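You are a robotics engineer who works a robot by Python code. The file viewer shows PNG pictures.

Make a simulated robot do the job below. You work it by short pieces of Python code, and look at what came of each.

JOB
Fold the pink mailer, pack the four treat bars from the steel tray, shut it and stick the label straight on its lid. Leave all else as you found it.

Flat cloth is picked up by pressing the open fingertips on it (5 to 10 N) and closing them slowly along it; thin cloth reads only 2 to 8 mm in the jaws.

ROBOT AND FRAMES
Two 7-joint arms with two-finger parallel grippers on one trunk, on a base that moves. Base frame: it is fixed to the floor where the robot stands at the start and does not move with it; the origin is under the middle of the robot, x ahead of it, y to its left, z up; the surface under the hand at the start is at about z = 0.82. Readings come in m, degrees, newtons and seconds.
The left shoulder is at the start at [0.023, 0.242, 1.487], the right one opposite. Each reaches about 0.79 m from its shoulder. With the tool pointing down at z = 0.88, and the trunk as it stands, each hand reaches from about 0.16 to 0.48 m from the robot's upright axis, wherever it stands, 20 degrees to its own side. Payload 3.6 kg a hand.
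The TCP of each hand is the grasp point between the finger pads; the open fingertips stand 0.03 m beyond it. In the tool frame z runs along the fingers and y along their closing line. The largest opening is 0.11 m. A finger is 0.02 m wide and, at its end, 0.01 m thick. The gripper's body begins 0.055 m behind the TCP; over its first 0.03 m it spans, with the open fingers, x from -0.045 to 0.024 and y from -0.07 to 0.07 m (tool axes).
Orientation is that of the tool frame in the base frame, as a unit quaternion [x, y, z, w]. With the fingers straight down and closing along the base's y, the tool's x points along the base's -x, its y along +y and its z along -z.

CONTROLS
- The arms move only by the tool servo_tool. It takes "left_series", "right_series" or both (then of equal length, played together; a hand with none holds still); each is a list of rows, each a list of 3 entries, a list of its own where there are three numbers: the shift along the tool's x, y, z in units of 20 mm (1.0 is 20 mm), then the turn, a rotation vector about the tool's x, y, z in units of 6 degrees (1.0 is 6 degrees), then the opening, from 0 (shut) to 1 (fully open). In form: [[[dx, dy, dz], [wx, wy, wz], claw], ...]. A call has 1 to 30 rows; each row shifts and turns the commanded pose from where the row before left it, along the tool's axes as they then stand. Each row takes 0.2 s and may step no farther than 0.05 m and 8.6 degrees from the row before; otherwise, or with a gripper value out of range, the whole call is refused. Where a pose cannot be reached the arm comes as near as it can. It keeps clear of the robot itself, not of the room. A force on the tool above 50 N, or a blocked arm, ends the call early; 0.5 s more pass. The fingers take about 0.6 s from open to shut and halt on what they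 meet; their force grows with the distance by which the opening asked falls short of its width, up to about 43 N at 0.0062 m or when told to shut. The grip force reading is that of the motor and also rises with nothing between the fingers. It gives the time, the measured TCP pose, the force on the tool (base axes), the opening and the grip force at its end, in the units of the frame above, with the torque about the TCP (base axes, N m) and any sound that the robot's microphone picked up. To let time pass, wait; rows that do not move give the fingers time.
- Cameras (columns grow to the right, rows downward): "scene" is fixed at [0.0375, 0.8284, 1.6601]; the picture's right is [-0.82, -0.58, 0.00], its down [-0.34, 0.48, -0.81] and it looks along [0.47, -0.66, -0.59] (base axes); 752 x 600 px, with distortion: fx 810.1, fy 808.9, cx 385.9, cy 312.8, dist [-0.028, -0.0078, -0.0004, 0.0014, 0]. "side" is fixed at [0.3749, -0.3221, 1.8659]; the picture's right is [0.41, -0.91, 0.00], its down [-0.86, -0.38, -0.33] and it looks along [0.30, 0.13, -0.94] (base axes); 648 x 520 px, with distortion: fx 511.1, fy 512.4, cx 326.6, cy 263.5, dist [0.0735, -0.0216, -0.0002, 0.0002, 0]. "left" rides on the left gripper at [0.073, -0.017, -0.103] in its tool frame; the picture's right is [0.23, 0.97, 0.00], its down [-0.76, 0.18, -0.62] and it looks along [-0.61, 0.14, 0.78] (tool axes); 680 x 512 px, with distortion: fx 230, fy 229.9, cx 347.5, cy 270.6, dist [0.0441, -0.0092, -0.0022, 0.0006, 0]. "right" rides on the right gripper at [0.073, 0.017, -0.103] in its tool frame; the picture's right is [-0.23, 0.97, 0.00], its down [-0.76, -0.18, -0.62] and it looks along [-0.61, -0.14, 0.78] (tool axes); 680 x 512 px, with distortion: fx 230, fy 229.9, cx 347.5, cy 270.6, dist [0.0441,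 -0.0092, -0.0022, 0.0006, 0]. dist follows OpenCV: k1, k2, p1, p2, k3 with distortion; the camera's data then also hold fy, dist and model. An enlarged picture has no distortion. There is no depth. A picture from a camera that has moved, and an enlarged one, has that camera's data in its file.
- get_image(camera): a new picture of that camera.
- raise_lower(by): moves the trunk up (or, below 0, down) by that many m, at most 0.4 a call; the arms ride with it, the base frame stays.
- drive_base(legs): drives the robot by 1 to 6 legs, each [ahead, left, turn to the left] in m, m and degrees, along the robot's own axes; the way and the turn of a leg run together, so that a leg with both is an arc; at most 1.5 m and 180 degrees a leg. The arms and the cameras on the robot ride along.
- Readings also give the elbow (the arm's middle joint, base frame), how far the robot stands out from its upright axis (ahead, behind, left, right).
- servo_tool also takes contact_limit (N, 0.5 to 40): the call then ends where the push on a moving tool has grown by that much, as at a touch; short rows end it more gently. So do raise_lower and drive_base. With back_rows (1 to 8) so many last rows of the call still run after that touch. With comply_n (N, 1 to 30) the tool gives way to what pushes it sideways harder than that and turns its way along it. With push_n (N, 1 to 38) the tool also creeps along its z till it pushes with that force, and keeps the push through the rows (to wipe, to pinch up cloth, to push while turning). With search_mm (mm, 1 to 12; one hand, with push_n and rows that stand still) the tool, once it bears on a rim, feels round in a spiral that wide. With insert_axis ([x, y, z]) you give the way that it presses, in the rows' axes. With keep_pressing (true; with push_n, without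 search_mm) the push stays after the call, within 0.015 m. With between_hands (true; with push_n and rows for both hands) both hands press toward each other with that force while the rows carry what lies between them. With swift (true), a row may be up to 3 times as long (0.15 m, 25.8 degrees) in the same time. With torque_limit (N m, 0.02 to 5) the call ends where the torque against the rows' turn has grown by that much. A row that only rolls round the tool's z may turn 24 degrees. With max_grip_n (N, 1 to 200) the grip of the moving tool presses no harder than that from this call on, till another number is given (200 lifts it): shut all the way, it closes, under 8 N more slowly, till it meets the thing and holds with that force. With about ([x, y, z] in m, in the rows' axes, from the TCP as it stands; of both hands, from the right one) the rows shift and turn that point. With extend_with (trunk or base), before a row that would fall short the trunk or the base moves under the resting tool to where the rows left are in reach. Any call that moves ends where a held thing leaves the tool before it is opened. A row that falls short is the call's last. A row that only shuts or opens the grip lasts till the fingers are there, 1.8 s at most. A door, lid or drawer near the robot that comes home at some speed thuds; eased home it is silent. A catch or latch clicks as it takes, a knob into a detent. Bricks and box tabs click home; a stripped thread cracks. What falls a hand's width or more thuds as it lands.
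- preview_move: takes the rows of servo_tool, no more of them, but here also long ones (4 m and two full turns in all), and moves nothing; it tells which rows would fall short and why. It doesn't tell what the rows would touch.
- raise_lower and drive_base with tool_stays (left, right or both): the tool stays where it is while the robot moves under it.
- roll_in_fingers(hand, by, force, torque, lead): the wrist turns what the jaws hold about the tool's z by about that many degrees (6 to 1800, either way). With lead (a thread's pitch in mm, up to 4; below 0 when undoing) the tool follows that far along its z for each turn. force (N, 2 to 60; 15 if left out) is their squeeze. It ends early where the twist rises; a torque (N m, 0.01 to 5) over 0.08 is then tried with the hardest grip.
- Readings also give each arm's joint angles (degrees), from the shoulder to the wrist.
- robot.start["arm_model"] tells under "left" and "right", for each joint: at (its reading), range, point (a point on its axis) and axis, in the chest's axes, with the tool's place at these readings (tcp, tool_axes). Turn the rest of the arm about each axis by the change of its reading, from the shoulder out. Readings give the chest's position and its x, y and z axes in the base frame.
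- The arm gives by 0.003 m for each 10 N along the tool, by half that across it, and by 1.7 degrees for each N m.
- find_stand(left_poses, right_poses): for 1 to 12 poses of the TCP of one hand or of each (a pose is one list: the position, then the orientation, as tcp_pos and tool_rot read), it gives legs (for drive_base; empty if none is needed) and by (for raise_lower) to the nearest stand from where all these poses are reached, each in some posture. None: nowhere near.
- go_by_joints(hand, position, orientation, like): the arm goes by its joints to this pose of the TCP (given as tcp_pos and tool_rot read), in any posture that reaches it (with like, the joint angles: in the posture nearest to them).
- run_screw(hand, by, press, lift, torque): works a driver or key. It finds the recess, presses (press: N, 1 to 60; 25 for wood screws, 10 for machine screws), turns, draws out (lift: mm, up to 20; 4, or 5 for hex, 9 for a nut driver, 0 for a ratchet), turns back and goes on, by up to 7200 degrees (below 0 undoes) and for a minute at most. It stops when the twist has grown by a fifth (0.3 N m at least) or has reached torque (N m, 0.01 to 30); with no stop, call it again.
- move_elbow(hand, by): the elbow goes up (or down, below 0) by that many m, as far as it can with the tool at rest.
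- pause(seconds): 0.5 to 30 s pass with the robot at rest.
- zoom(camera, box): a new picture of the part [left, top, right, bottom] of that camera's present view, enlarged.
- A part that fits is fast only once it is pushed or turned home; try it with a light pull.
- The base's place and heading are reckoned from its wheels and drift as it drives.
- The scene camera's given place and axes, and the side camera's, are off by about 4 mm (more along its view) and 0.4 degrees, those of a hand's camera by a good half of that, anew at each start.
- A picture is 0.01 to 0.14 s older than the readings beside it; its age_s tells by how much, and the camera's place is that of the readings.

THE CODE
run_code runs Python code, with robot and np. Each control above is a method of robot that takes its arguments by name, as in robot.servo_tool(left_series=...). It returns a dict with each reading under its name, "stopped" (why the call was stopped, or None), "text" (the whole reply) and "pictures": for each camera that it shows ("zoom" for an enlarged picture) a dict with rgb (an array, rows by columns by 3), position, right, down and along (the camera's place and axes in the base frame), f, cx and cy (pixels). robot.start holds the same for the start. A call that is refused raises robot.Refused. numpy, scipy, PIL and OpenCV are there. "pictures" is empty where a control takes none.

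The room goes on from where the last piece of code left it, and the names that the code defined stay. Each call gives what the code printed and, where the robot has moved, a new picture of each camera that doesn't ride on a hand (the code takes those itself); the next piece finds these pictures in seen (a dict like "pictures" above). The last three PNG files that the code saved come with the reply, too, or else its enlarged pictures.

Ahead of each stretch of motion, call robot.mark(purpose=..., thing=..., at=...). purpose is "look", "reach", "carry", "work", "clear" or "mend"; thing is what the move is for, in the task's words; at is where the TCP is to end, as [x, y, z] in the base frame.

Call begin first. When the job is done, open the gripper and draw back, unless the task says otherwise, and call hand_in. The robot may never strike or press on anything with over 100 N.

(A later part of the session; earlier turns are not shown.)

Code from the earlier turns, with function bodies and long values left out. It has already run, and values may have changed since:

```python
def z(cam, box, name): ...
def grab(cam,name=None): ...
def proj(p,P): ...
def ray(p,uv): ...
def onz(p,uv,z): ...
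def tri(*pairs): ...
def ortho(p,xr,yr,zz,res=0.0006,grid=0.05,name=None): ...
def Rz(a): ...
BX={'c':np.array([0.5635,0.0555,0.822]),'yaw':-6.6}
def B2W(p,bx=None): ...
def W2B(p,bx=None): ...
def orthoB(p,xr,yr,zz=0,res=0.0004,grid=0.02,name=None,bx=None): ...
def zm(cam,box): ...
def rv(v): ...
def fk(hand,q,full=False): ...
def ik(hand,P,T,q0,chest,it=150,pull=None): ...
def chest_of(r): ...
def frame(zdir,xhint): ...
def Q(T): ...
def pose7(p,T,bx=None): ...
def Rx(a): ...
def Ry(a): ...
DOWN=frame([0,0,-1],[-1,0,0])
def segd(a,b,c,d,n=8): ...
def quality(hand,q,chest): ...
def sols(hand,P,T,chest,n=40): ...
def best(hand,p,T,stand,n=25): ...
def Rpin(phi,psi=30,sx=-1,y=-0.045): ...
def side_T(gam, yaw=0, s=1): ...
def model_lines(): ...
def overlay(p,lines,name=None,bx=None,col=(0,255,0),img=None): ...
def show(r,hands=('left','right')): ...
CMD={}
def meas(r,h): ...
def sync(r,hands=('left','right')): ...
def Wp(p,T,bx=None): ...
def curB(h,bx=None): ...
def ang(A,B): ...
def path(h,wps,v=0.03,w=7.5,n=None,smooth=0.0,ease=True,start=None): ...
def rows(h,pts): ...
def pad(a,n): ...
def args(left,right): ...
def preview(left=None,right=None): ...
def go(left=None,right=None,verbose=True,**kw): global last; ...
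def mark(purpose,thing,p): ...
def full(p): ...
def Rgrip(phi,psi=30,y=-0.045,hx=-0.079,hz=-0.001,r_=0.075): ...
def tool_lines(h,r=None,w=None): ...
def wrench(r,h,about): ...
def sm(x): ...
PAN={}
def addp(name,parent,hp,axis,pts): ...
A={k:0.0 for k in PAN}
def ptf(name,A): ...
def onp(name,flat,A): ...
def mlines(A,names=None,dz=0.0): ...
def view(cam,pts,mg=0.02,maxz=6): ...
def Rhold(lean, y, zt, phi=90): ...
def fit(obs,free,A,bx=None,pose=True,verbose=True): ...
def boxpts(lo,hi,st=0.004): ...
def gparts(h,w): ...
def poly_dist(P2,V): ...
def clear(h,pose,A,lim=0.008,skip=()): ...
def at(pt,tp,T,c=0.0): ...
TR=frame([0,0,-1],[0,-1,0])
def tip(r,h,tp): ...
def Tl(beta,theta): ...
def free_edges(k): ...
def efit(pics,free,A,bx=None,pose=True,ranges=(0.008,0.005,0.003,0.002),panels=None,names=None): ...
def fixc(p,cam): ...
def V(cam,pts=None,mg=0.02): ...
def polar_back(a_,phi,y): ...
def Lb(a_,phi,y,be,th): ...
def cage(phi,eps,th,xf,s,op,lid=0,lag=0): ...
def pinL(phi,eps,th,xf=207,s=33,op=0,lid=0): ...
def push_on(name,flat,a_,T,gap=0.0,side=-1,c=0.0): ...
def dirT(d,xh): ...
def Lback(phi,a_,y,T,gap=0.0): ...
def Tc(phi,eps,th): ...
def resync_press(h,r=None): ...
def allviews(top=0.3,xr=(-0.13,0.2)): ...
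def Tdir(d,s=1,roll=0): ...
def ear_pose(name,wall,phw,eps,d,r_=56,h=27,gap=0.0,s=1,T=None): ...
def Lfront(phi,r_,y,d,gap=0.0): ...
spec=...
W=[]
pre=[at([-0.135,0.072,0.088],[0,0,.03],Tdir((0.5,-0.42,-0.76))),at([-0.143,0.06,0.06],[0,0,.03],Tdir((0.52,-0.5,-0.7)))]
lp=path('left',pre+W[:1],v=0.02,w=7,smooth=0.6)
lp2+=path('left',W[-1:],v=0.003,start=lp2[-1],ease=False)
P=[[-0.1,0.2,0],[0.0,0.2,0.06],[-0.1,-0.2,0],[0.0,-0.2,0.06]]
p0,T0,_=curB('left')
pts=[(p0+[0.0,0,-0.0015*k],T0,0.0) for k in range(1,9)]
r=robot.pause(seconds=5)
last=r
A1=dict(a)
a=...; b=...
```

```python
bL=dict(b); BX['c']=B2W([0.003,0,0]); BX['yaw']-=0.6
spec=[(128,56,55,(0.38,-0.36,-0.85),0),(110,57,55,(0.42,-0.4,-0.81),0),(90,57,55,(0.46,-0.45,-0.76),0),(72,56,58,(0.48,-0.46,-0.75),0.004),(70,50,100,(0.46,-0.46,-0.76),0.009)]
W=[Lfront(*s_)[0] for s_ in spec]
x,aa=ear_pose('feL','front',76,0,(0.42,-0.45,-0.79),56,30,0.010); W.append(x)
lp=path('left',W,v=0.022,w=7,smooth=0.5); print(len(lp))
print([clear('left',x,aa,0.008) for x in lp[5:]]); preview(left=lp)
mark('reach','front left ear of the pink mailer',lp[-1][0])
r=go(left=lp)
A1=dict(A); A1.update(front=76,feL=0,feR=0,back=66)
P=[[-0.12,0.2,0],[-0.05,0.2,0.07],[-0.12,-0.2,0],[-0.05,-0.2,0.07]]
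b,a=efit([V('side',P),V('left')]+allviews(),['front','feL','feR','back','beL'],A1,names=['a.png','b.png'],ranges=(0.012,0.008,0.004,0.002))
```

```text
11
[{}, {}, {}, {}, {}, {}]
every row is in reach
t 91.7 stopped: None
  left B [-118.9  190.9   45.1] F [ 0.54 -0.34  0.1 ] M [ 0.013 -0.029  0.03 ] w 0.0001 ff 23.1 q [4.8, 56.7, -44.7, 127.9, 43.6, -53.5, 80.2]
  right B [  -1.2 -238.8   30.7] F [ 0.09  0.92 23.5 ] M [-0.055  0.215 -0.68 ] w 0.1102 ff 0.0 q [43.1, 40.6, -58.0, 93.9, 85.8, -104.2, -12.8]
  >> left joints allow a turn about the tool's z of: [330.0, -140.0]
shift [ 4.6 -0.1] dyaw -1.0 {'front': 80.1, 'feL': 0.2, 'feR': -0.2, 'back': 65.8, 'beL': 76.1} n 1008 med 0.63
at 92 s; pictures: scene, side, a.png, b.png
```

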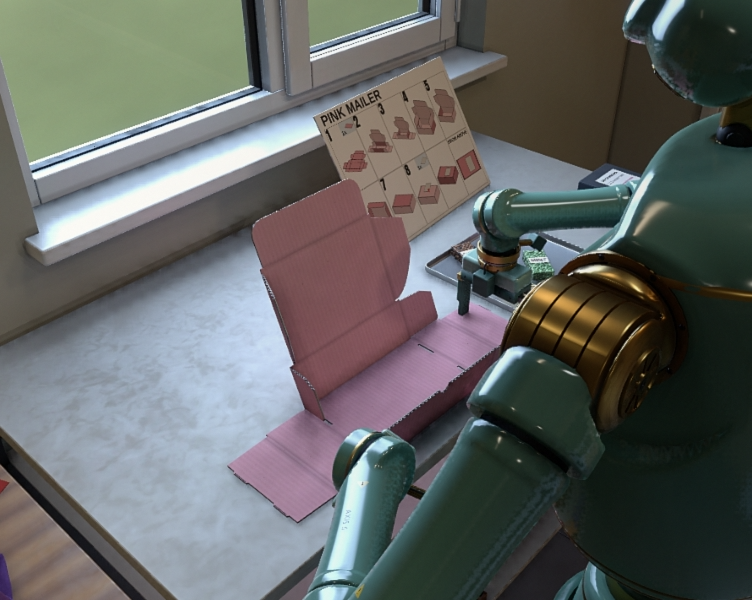

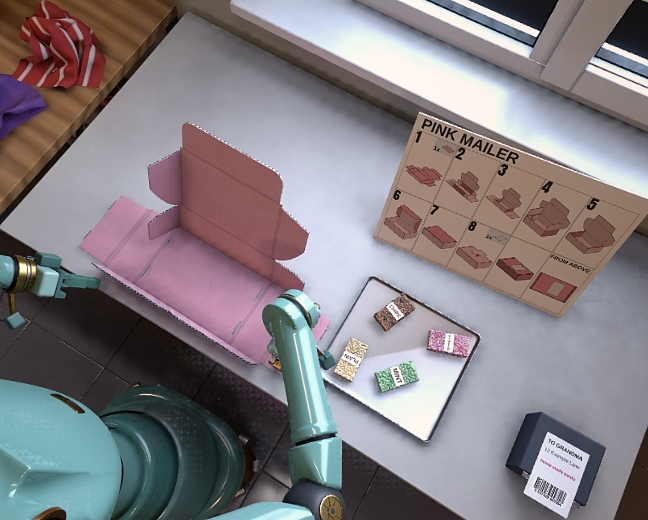

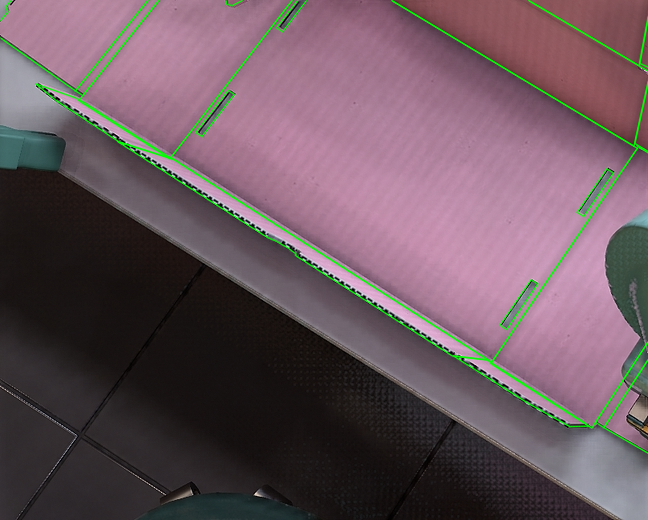

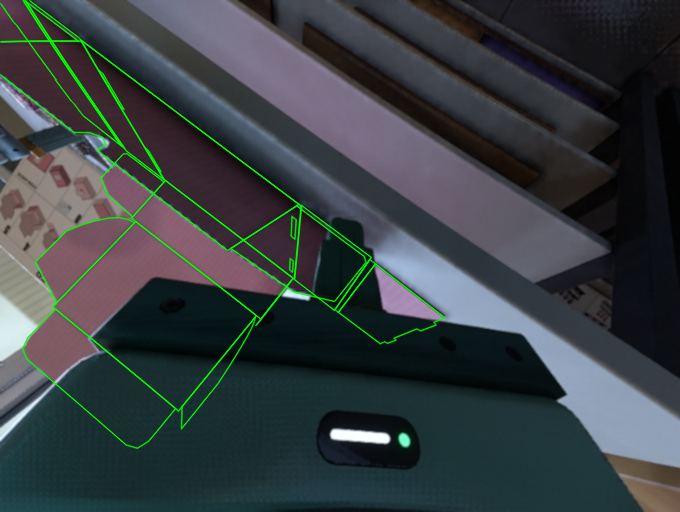

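```python
BX.update(b); A.update(a); A.update(feL=0,feR=0)
spec=[(82,0,(0.36,-0.42,-0.83),56,27,0.0),(87,20,(0.3,-0.38,-0.87),56,27,0),(89,45,(0.22,-0.32,-0.92),56,27,0),(87,70,(0.15,-0.25,-0.95),56,27,0),(83,95,(0.08,-0.18,-0.98),56,27,0),(78,120,(0.0,-0.1,-0.99),56,27,0),(75,138,(-0.03,-0.06,-1),56,27,0),(73,152,(-0.05,-0.04,-1),56,27,0)]
W=[]
for ph,e,d,r_,h,g in spec:
    x,aa=ear_pose('feL','front',ph,e,d,r_,h,g); W.append(x); print(e,(x[0]*1000).round(),clear('left',x,aa,0.012))
lp=path('left',W,v=0.016,w=7,smooth=0.5); print(len(lp))
pv=preview(left=lp)
if 'every row' in pv['text']:
    mark('work','front left ear of the pink mailer',lp[-1][0])
    r=go(left=lp+[lp[-1]]*12)
    A1=dict(A); A1.update(front=73,feL=152)
    P=[[-0.12,0.2,0],[0.0,0.2,0.07],[-0.12,0,0],[0,0,0.07]]
    b,a=efit([V('side',P),V('left')]+allviews(),['front','feL','back','beL'],A1,names=['a.png','b.png'],ranges=(0.012,0.008,0.004,0.002))
```

```text
0 [-105.  189.   50.] {'f+/feL': np.float64(0.6), 'f-/feL': np.float64(0.0)}
20 [-83. 189.  54.] {'f+/feL': np.float64(3.3), 'f-/feL': np.float64(0.0)}
45 [-57. 180.  55.] {'f+/feL': np.float64(6.7), 'f-/feL': np.float64(0.0)}
70 [-37. 160.  58.] {'f+/feL': np.float64(9.1), 'f-/feL': np.float64(0.0)}
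95 [-28. 133.  63.] {'f+/feL': np.float64(9.8), 'f-/feL': np.float64(0.0)}
120 [-30. 108.  68.] {'f+/feL': np.float64(8.5), 'f-/feL': np.float64(0.0)}
138 [-38.  91.  69.] {'f+/feL': np.float64(6.6), 'f-/feL': np.float64(0.0)}
152 [-48.  79.  67.] {'f+/feL': np.float64(4.6), 'f-/feL': np.float64(0.0)}
13
every row is in reach
t 96.7 stopped: None
  left B [-48.   79.   64.9] F [0.47 0.26 0.8 ] M [0.038 0.015 0.02 ] w 0.0001 ff 23.5 q [51.0, 22.2, -69.3, 97.4, 92.9, -116.2, 104.1]
  right B [  -1.7 -238.7   30.7] F [-1.28 -0.27 23.3 ] M [-0.014  0.25  -0.63 ] w 0.1101 ff 0.1 q [43.1, 40.6, -58.0, 93.9, 85.8, -104.2, -13.0]
  >> left joints allow a turn about the tool's z of: [270.0, -70.0]
shift [-0.3  0.1] dyaw -0.01 {'front': 78.6, 'feL': 142.6, 'back': 66.0, 'beL': 76.8} n 838 med 0.56
at 97 s; pictures: scene, side, a.png, b.png
```

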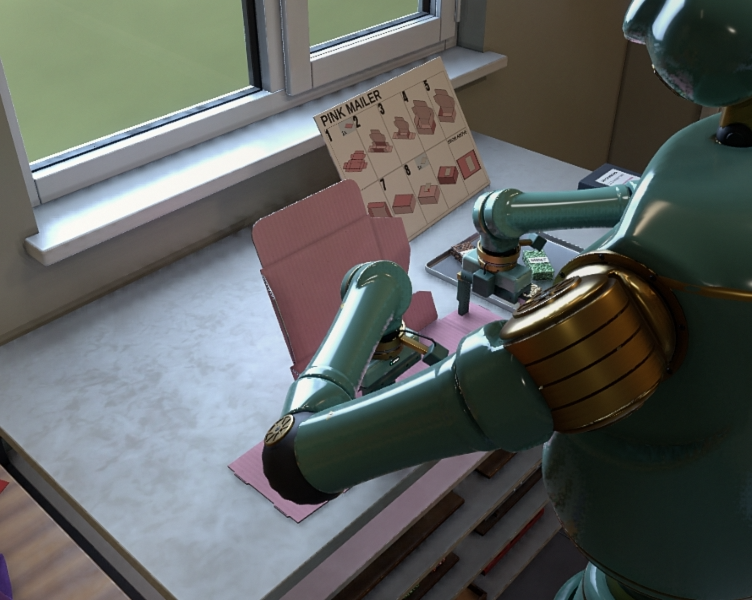

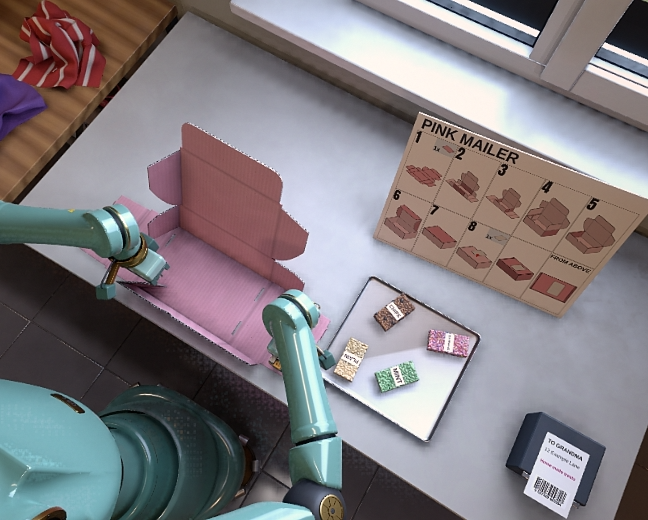

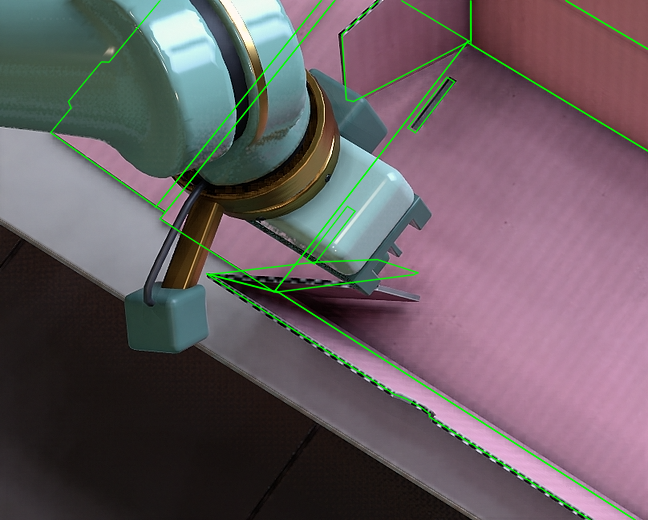

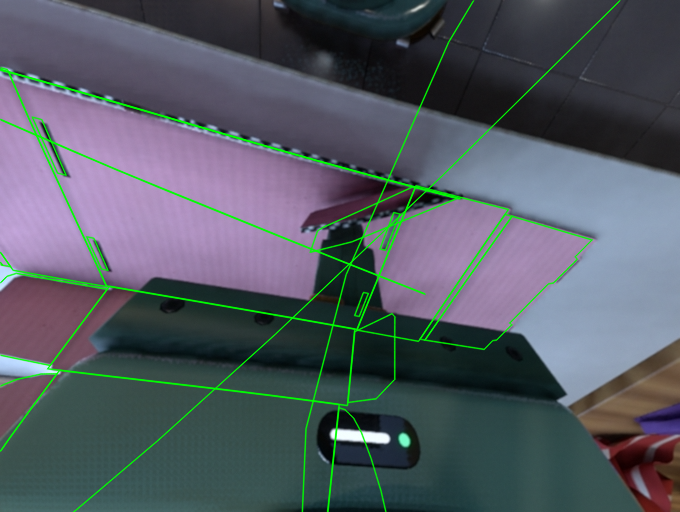

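```python
A.update(front=79,feL=86)
spec=[(77,135,(-0.03,-0.06,-1),56,27,0),(79,112,(0,-0.06,-1),55,27,0),(80,88,(0,-0.04,-1),52,27,0),(80,68,(0,0,-1),55,27,0.003)]
W=[ear_pose('feL','front',ph,e,d,r_,h,g)[0] for ph,e,d,r_,h,g in spec]
CE=[0,-0.01,0.03]
W+=[at([-0.022,0.24,0.03],CE,DOWN),at([-0.01,0.281,0.018],CE,DOWN),at([-0.01,0.281,0.003],CE,DOWN)]
lp=path('left',W,v=0.022,w=7,smooth=0.6); print(len(lp))
print([clear('left',x,A,0.006) for x in lp[5:]])
rp=path('right',[([-0.001,-0.232,0.05],TR,0.95),([-0.002,-0.075,0.05],TR,0.85),([-0.002,-0.065,0.036],TR,0.85)],v=0.035,smooth=0.4)
print(len(rp),[clear('right',x,A,0.008) for x in rp]); preview(left=lp,right=rp)
mark('reach','left side wall of the pink mailer',lp[-1][0])
r=go(left=lp[:6],verbose=False)
r=go(left=lp[6:],right=rp)
r=go(right=[rp[-1]]*4,push_n=24,keep_pressing=True); resync_press('right')
P=[[-0.12,0.28,0],[0.1,0.28,0.07],[-0.12,0.08,0.07],[0.1,0.08,0.07]]
b,a=efit([V('side',P),V('left')]+allviews(),['front','feL','back','beL'],A,names=['a.png','b.png'],ranges=(0.008,0.004,0.002))
```

```text
12
[{}, {}, {}, {}, {}, {}, {'f+/table': np.float64(4.5), 'f-/table': np.float64(4.5)}]
7 [{}, {}, {}, {}, {}, {}, {'f+/table': np.float64(7.5), 'f+/base': np.float64(4.5), 'f-/table': np.float64(7.5), 'f-/base': np.float64(4.5)}]
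every row is in reach
t 100.7 stopped: None
  left B [ -9.8 290.4  30.4] F [-0.25  0.37 -0.2 ] M [0.027 0.024 0.05 ] w 0.0001 ff 23.0 q [44.1, 45.8, -59.2, 93.3, 87.3, -100.2, 70.2]
  right B [ -2.3 -63.6  31.8] F [-0.39  0.65  1.6 ] M [ 0.031 -0.006  0.01 ] w 0.0939 ff 0.0 q [50.0, 16.6, -67.6, 84.2, 83.2, -111.1, 5.7]
  >> left joints allow a turn about the tool's z of: [240.0, -100.0]
  >> right joints allow a turn about the tool's z of: [170.0, -170.0]
t 101.8 stopped: None
  left B [-11.3 290.6  32.1] F [ 0.65 -0.32 -0.7 ] M [0.01  0.001 0.   ] w 0.0001 ff 23.2 q [44.0, 45.8, -59.2, 93.4, 87.3, -100.2, 70.2]
  right B [ -2.2 -63.7  31.4] F [-2.72 -2.28 25.4 ] M [-0.029  0.137 -0.03 ] w 0.0937 ff 0.0 q [49.9, 16.5, -67.4, 83.7, 82.9, -110.7, 5.1]
  >> right joints allow a turn about the tool's z of: [170.0, -170.0]
shift [-0.6  0.6] dyaw -0.25 {'front': 77.7, 'feL': 84.7, 'back': 66.1, 'beL': 76.1} n 897 med 0.47
at 102 s; pictures: scene, side, a.png, b.png
```

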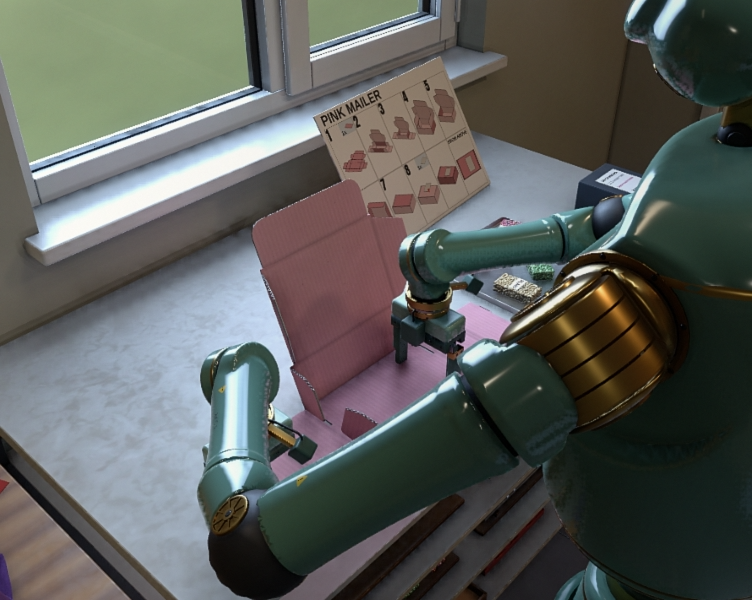

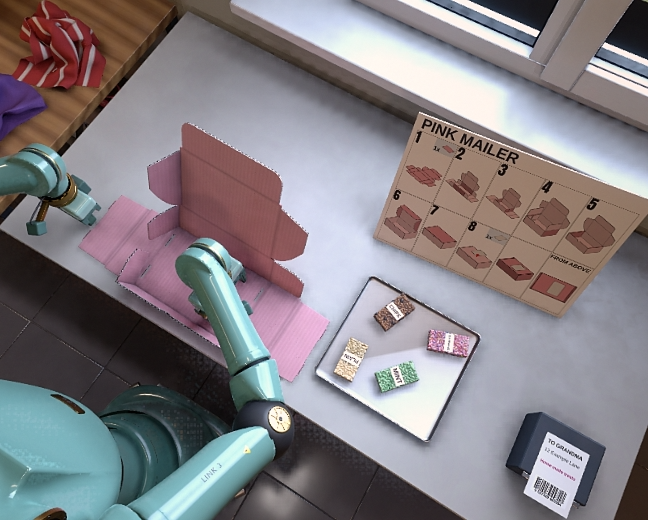

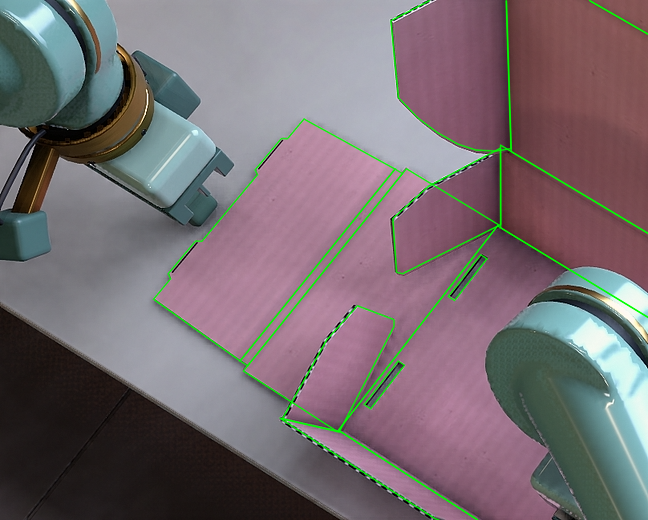

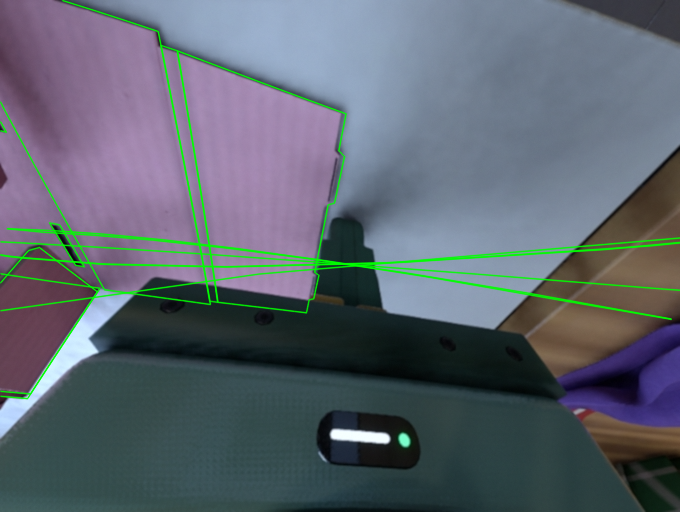

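```python
BX.update(b); A.update(a); sync(last,('left',))
pts=[at([-0.01,y,z_],CE,DOWN) for y,z_ in [(0.278,-0.0008),(0.2755,-0.0013),(0.2735,-0.0013),(0.2735,-0.0013),(0.2735,-0.0013)]]
r=go(left=pts); print(tip(r,'left',CE), wrench(r,'left',[0,0.123,0]))
overlay(fixc(zm('left',[250,150,440,310]),'left'),mlines(A,['inL','outL'],dz=0.0015)+tool_lines('left'),'c.png');
```

```text
t 103.7 stopped: None
  left B [ -8.1 285.2  28.4] F [-0.48  0.54  0.4 ] M [-0.006 -0.031  0.01 ] w 0.0001 ff 23.5 q [44.3, 44.5, -59.4, 91.9, 87.2, -100.1, 69.4]
  right B [ -1.4 -64.3  31.4] F [-3.93 -2.97 26.8 ] M [-0.049  0.135 -0.01 ] w 0.0937 ff 0.1 q [49.9, 16.5, -67.4, 83.7, 82.9, -110.7, 5.1]
  >> left joints allow a turn about the tool's z of: [240.0, -100.0]
[ -8.4 275.2  -1.6] (array([0.17, 0.2 , 0.09]), array([ 0.003, -0.025, -0.02 ]))
at 104 s; pictures: scene, side, c.png
```

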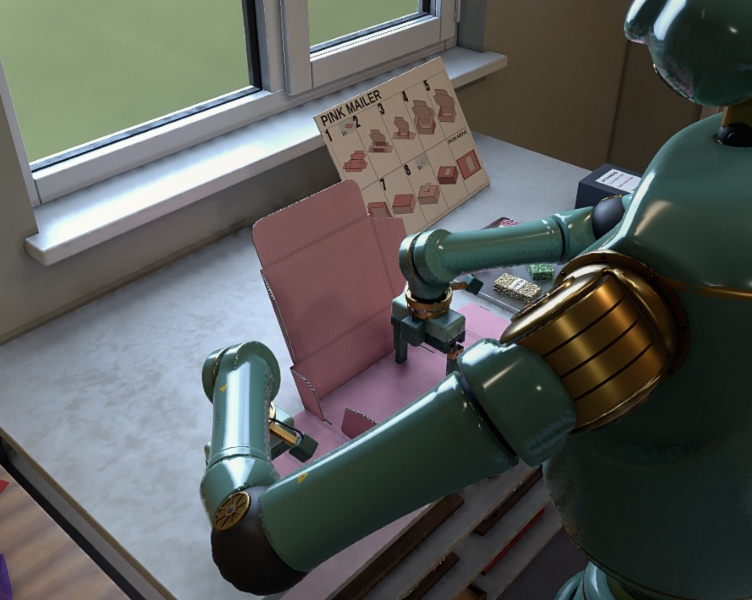

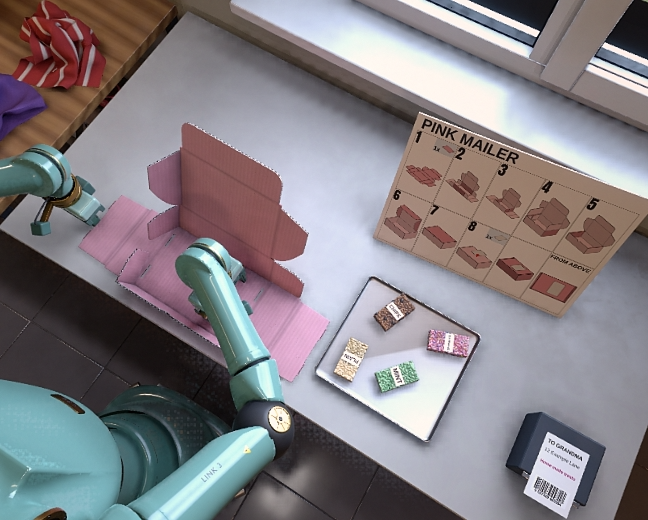

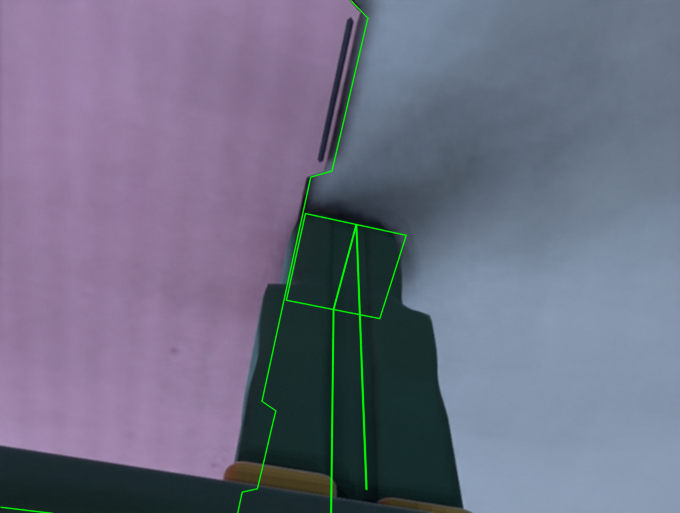

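```python
sync(last,('left',))
def arcL(psi,r_,s=1,x=-0.01,T=DOWN,tp=CE):
    ps=np.radians(psi); return at([x,s*(0.123+r_/1000*np.cos(ps)),-0.0015+r_/1000*np.sin(ps)],tp,T)
pts=[arcL(0,150.2),arcL(0,149.3),arcL(1.2,149.0),arcL(3.5,148.6),arcL(7,148.0),arcL(12,147.3),arcL(18,146.8),arcL(25,146.5),arcL(32,146.5),arcL(38,146.5),arcL(41,146.5)]
mark('work','left side wall of the pink mailer',arcL(90,146)[0])
r=go(left=pts+[pts[-1]]*2); print(tip(r,'left',CE), wrench(r,'left',[0,0.123,0]))
A1=dict(A); A1.update(outL=28,topL=13,inL=13)
P=[[-0.12,0.28,0],[0.1,0.28,0.12],[-0.12,0.08,0.07],[0.1,0.08,0.07]]
b,a=efit([V('side',P),V('left')]+allviews(),['outL','topL=inL','front','feL','back','beL'],A1,names=['a.png','b.png'],ranges=(0.012,0.008,0.004,0.002))
```

```text
t 106.4 stopped: None
  left B [-10.5 243.7 124.8] F [-0.03 -0.51  0.6 ] M [ 0.018  0.013 -0.01 ] w 0.0001 ff 23.3 q [54.7, 45.3, -61.1, 104.7, 102.0, -116.4, 88.8]
  right B [ -1.5 -64.3  31.4] F [-3.07 -3.35 24.9 ] M [-0.056  0.113  0.07 ] w 0.0937 ff 0.1 q [50.0, 16.5, -67.5, 83.7, 82.9, -110.7, 4.9]
  >> left joints allow a turn about the tool's z of: [270.0, -80.0]
[-10.4 233.7  94.8] (array([-0.01, -0.22, -0.1 ]), array([ 0.034,  0.01 , -0.007]))
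shift [-0.5  0.2] dyaw 0.23 {'outL': 3.1, 'topL=inL': -8.5, 'front': 77.8, 'feL': 85.4, 'back': 66.0, 'beL': 76.3} n 864 med 0.43
at 106 s; pictures: scene, side, a.png, b.png
```

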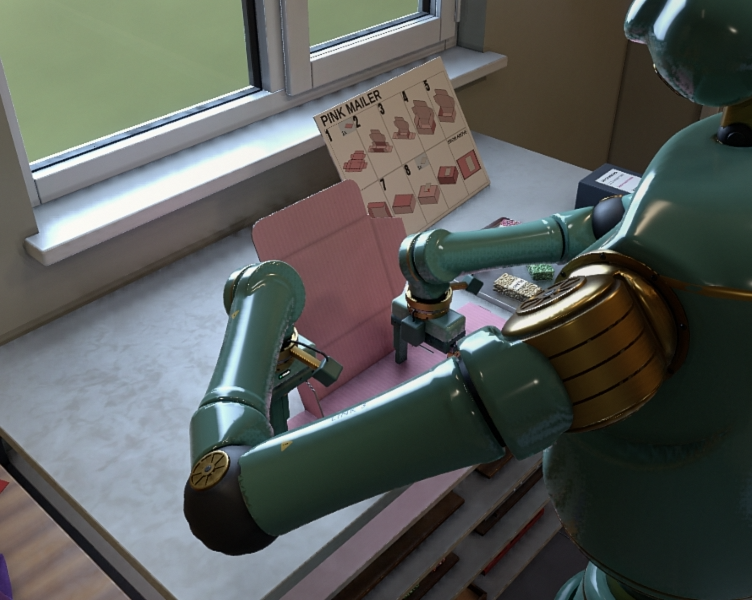

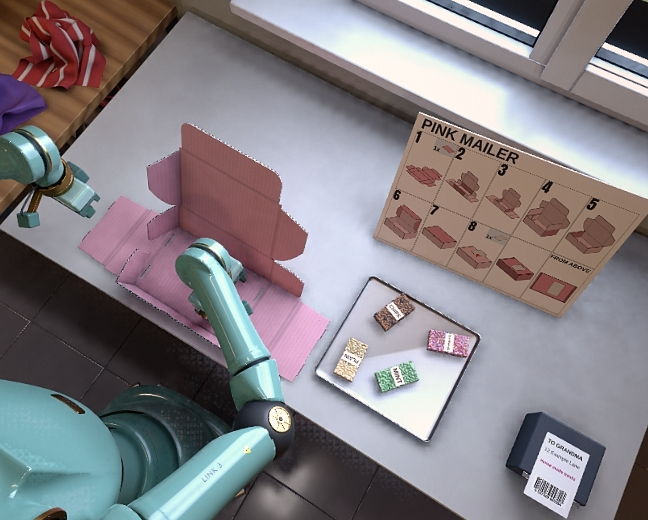

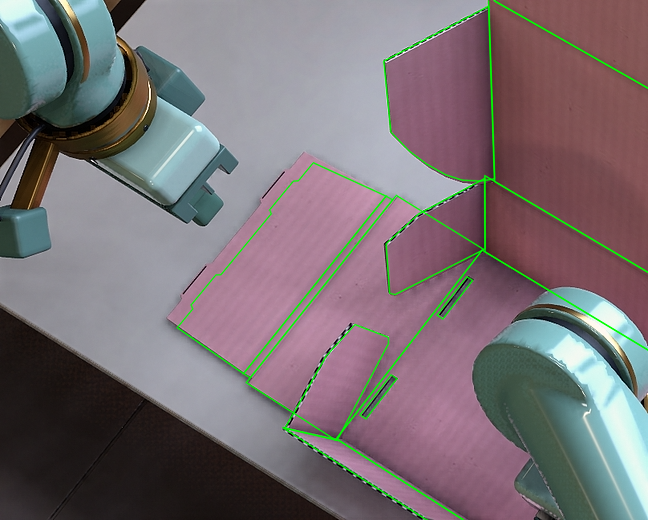

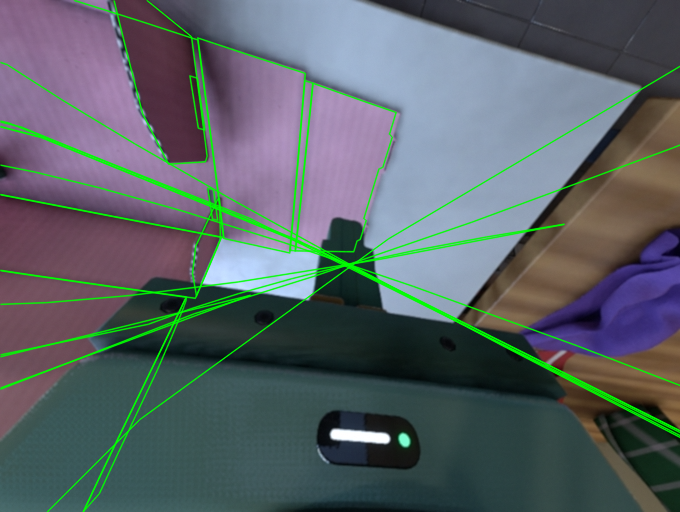

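```python
A1=dict(A); A1.update(outL=0,topL=0,inL=0)
b,a=efit([V('side',P)]+allviews()[:1],['front','feL','back','beL'],A1,ranges=(0.004,0.002)); BX.update(b); A.update(a)
F0={'c':np.array([0.5635,0.0555,0.822])+Rz(-6.6)@[0.002,0,0],'yaw':-6.6}
print('box in table frame',W2B(BX['c'],F0),BX['yaw'])
cT=W2B(BX['c'],F0); NB={'c':B2W([-0.121+0.050,cT[1],0],F0),'yaw':-6.6}
def toB(pose,fr):  # pose given in frame fr -> present box frame
    p,T,c=pose; return (W2B(B2W(p,fr)),Rz(fr['yaw']-BX['yaw'])@T,c)
pR,TRc,cR=curB('right'); print(pR)
up=np.array([0,0,0.0042])
rp=[(pR+up,TRc,cR)]+path('right',[toB((pR+up,TRc,cR),NB)],v=0.011,start=(pR+up,TRc,cR))
TU=Tdir((0.7,-0.15,-0.7))
CU=[-0.01,-0.01,0.03]
lw=[toB(at([-0.06,0.228,0.085],CU,Tdir((0.3,-0.1,-0.95))),NB),toB(at([-0.10,0.225,0.03],CU,Tdir((0.6,-0.15,-0.78))),NB),toB(at([-0.097,0.223,-0.012],CU,TU),NB)]
lp=path('left',lw,v=0.03,smooth=0.7); print(len(lp),len(rp))
preview(left=lp,right=rp)
```

```text
shift [-0.2 -0.2] dyaw 0.23 {'front': 77.5, 'feL': 84.8, 'back': 66.1, 'beL': 76.4} n 705 med 0.25
box in table frame [-0.00357244 -0.00661031  0.        ] -7.697511384225212
[-0.00117737 -0.06386522  0.0256198 ]
10 9
every row is in reach
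at 106 s; pictures: scene, side, 285_zoom.png, 287_zoom.png, 289_zoom.png
```

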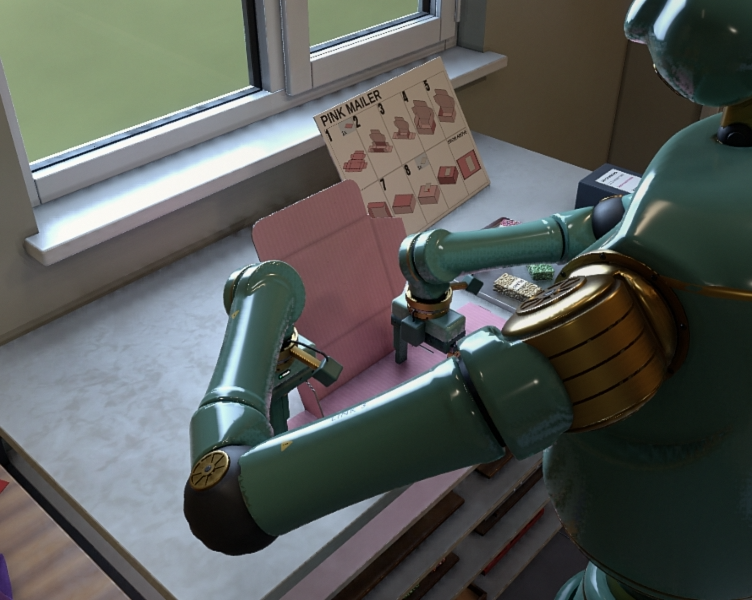

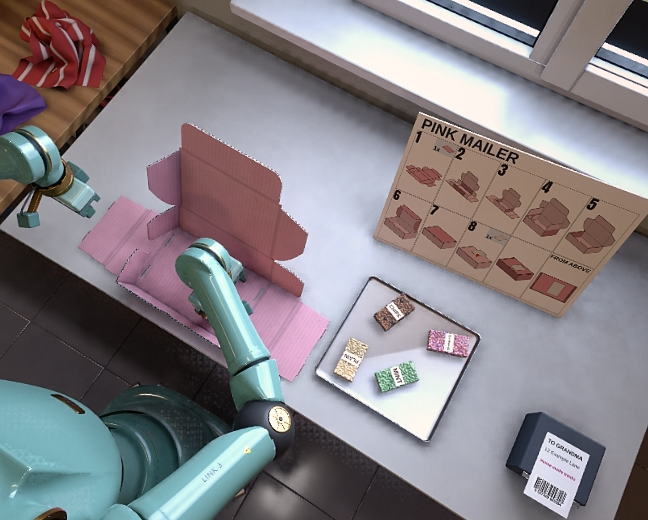

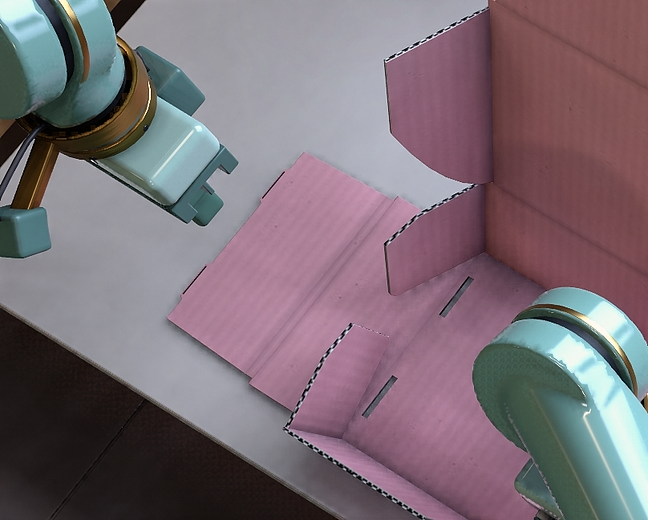

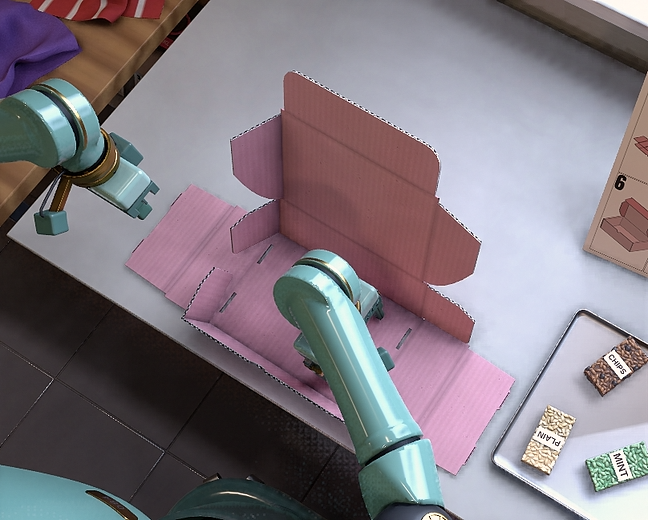

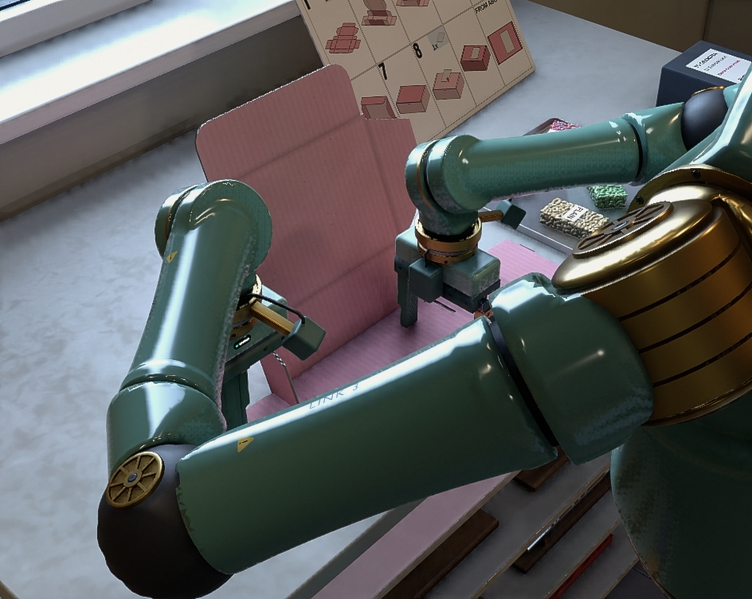

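```python
mark('carry','pink mailer',rp[-1][0])
r=go(left=lp,right=rp)
BX.update(NB)
r=go(right=[curB('right')]*4,push_n=24,keep_pressing=True,verbose=False); show(r)
Pm,Tm=meas(r,'right'); CMD['right'][0]=Pm+Tm[:,2]*0.0003*r['right_force'][2]
P=[[-0.12,0.28,0],[0.1,0.28,0.07],[-0.12,0.08,0.07],[0.1,0.08,0.07]]
b,a=efit([V('side',P),V('left')]+allviews(),['front','feL','back','beL'],A,names=['a.png','b.png'],ranges=(0.012,0.008,0.004,0.002))
print(W2B(b['c'],F0))
```

```text
t 108.9 stopped: None
  left B [-196.6  232.7   -1.4] F [ 0.67 -0.51  0.  ] M [-0.01  -0.001  0.02 ] w 0.0001 ff 23.3 q [-2.3, 60.2, -66.8, 126.6, -19.7, -63.2, 121.6]
  right B [-63.1 -66.1  30.9] F [ 4.84  0.05 14.8 ] M [ 0.05   0.077 -0.02 ] w 0.0932 ff 0.2 q [45.9, 21.7, -71.3, 99.1, 83.2, -114.5, 16.6]
  >> left joints allow a turn about the tool's z of: [340.0, -180.0]
  >> right joints allow a turn about the tool's z of: [160.0, -190.0]
t 109.9 stopped: None
  left B [-124.5  236.5   -1.4] F [ 0.41 -0.05  0.6 ] M [ 0.001 -0.01   0.01 ] w 0.0001 ff 23.3 q [-2.2, 60.2, -66.8, 126.6, -19.5, -63.2, 121.5]
  right B [  3.  -64.9  30.8] F [ 4.26 -2.02 22.3 ] M [ 0.007  0.112 -0.08 ] w 0.0932 ff 0.1 q [45.9, 21.7, -71.3, 98.9, 83.2, -114.4, 16.5]
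shift [24.8  0. ] dyaw -2.28 {'front': 77.4, 'feL': 84.6, 'back': 64.9, 'beL': 75.7} n 1007 med 0.46
[-0.04618801 -0.00657461  0.        ]
at 110 s; pictures: scene, side, a.png, b.png
```

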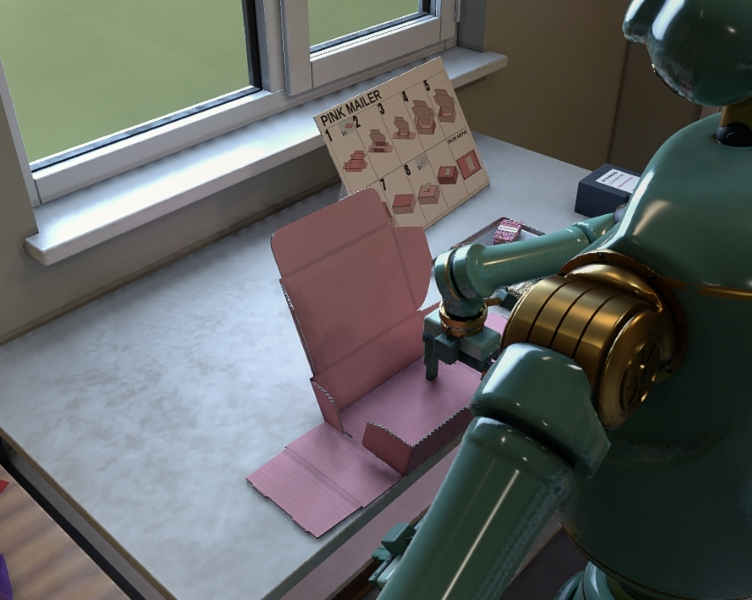

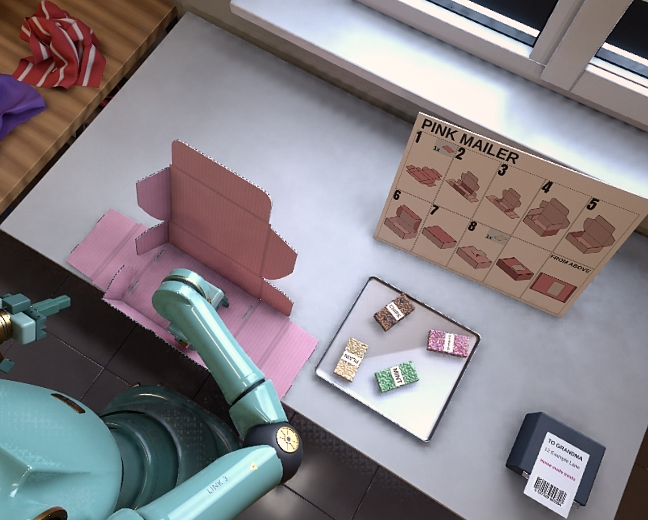

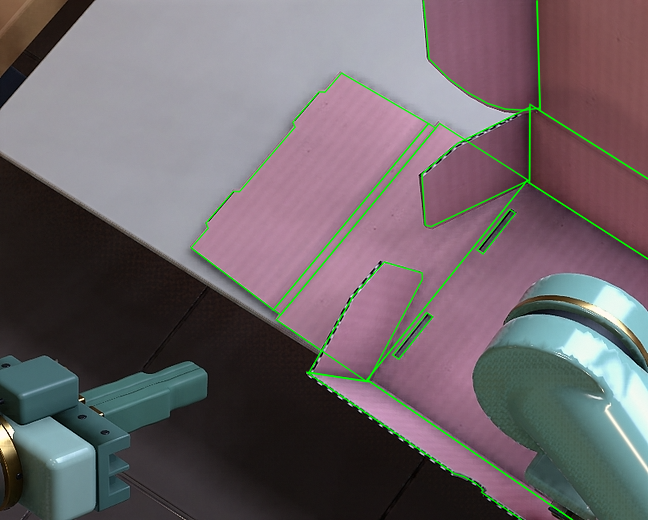

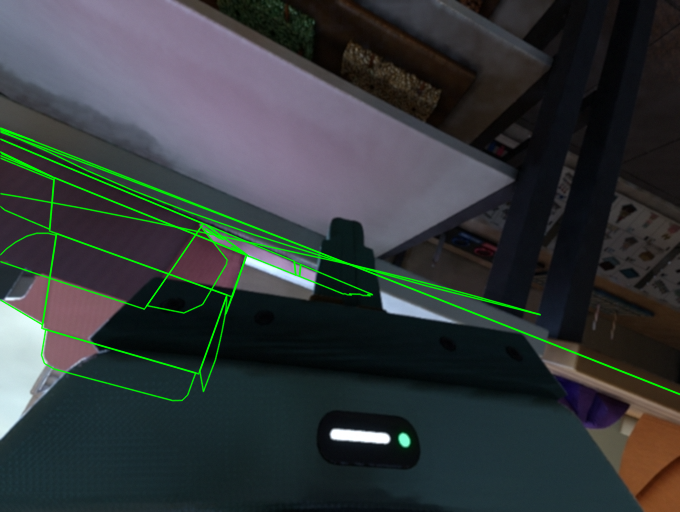

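```python
BX.update(b); A.update(a)
pR,TRc,cR=curB('right'); up=np.array([0,0,0.0036]); print(pR)
st_=(pR+up,TRc,cR)
rp=[st_]+path('right',[(pR+up+[-0.031,0,0],Rz(3.0)@TRc,cR)],v=0.008,start=st_)
mark('carry','pink mailer',rp[-1][0])
r=go(right=rp)
BX['c']=B2W([-0.031,0,0])
b,a=efit([V('side',P),V('left')]+allviews(),['front','feL','back','beL'],A,names=['a.png','b.png'],ranges=(0.012,0.008,0.004,0.002))
print(W2B(b['c'],F0),b['yaw'])
```

```text
[-0.01923184 -0.0657248   0.02411003]
t 111.6 stopped: None
  left B [-157.   229.9   -1.7] F [0.4  0.06 0.6 ] M [0.018 0.013 0.   ] w 0.0001 ff 23.3 q [-2.2, 60.2, -66.8, 126.6, -19.5, -63.2, 121.5]
  right B [-51.8 -66.6  30.4] F [ 6.12 -1.57 15.4 ] M [0.048 0.078 0.01 ] w 0.0938 ff 0.1 q [44.3, 23.5, -73.6, 105.2, 82.8, -115.8, 18.8]
  >> right joints allow a turn about the tool's z of: [170.0, -190.0]
shift [-3.3  0.2] dyaw 2.97 {'front': 76.8, 'feL': 84.4, 'back': 64.3, 'beL': 75.4} n 988 med 0.55
[-0.08041192 -0.00505898  0.        ] -5.909126652974075
at 112 s; pictures: scene, side, a.png, b.png
```

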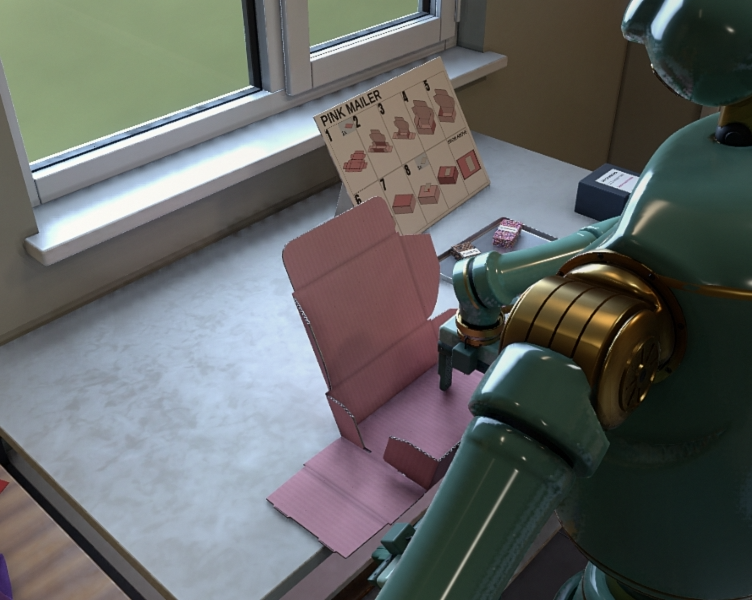

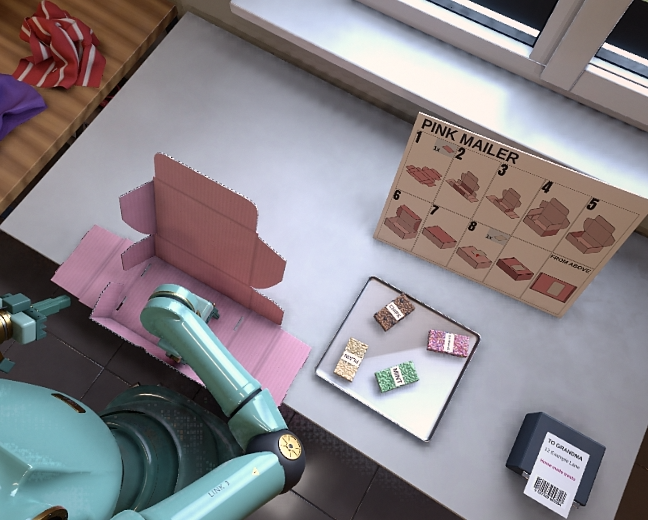

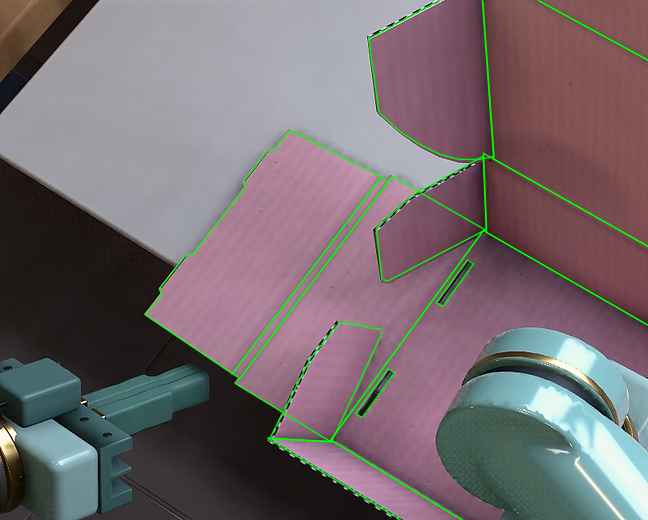

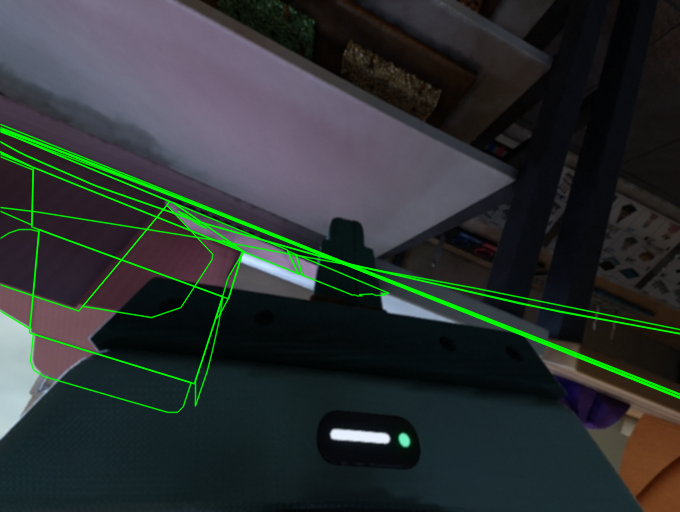

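```python
BX.update(b); A.update(a)
def mind(h,pose,aa,panels,parts=('f+','f-')):
    p,T,c=pose; G=gparts(h,c*0.11); W=np.vstack([G[n] for n in parts])@T.T+p; best=1
    for k in panels:
        R_,t_=ptf(k,aa); Lc=(W-t_)@R_; m=np.abs(Lc[:,2])<0.012
        if m.any(): best=min(best,np.hypot(poly_dist(Lc[m,:2],PAN[k]['pts'][:,:2]),np.maximum(np.abs(Lc[m,2])-0.0015,0)).min())
    return best
def touch(h,pose,aa,panels,n,gap=0.0):
    p,T,c=pose
    for s_ in np.arange(0.06,-0.02,-0.0005):
        if mind(h,(p+n*s_,T,c),aa,panels)<=0.0006: break
    return (p+n*(s_+gap),T,c)
def raise_pose(h,psi,dx,rho,nu,xt,rt,kink=4,gap=0.0):
    s=1 if h=='left' else -1; N='L' if s>0 else 'R'
    aa=dict(A); aa.update({'out'+N:psi,'top'+N:kink,'in'+N:kink,'fe'+N:max(A['fe'+N],90*(psi>80)),'be'+N:max(A['be'+N],90*(psi>80))})
    ps=np.radians(psi); er=np.array([0,s*np.cos(ps),np.sin(ps)]); no=np.array([0,s*np.sin(ps),-np.cos(ps)])
    T=Tdir(np.array([dx,0,0])-rho*er+nu*no)
    X=onp('in'+N,(xt,s*(123+rt)),aa)
    return touch(h,at(X,[0,0,.03],T),aa,['out'+N,'top'+N,'in'+N],no,gap),aa
spec=[(0,.8,.17,.57,-56,108,0,0.005),(0,.8,.17,.57,-56,108,0,0),(12,.8,.36,.47,-55,107,4,0),(30,.75,.6,.28,-50,107,4,0),(50,.55,.83,.06,-40,113,4,0),(70,.3,.95,-.08,-25,126,5,0),(82,.15,.96,-.17,-17,132,6,0),(90,.08,.97,-.22,-15,135,7,0)]
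WL=[]
for s_ in spec:
    x,aa=raise_pose('left',*s_); WL.append(x); fx=(gparts('left',0)['f-']@x[1].T+x[0]); 
    print(s_[0],(x[0]*1000).round(),x[1][:,2].round(2),'max x under table top',(fx[fx[:,2]<0][:,0].max()*1000).round(1) if (fx[:,2]<0).any() else None,{k:v for k,v in clear('left',x,aa,0.012).items() if 'table' not in k})
print(curB('left')[0])
```

```text
0 [-80. 236. -20.] [ 0.8  -0.17 -0.57] max x under table top -50.0 {'f+/inL': np.float64(8.0), 'f-/inL': np.float64(4.1)}
0 [-80. 236. -15.] [ 0.8  -0.17 -0.57] max x under table top -50.0 {'f+/inL': np.float64(4.1), 'f-/inL': np.float64(0.2)}
12 [-79. 241.  11.] [ 0.8  -0.26 -0.54] max x under table top -52.0 {'f+/inL': np.float64(9.6), 'f-/inL': np.float64(0.1)}
30 [-72. 238.  50.] [ 0.75 -0.38 -0.54] max x under table top None {'f-/inL': np.float64(0.4)}
50 [-57. 219.  99.] [ 0.55 -0.49 -0.68] max x under table top None {'f-/inL': np.float64(0.6)}
70 [-34. 182. 142.] [ 0.3  -0.4  -0.87] max x under table top None {'f+/inL': np.float64(10.0), 'f-/inL': np.float64(0.3)}
82 [-22. 151. 158.] [ 0.15 -0.31 -0.94] max x under table top None {'f+/inL': np.float64(9.7), 'f-/inL': np.float64(0.4)}
90 [-17. 127. 162.] [ 0.08 -0.22 -0.97] max x under table top None {'f+/inL': np.float64(9.3), 'f-/inL': np.float64(0.4)}
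[-1.12878845e-01  2.35634402e-01  4.24310930e-05]
at 112 s; pictures: none, as the robot has not moved
```

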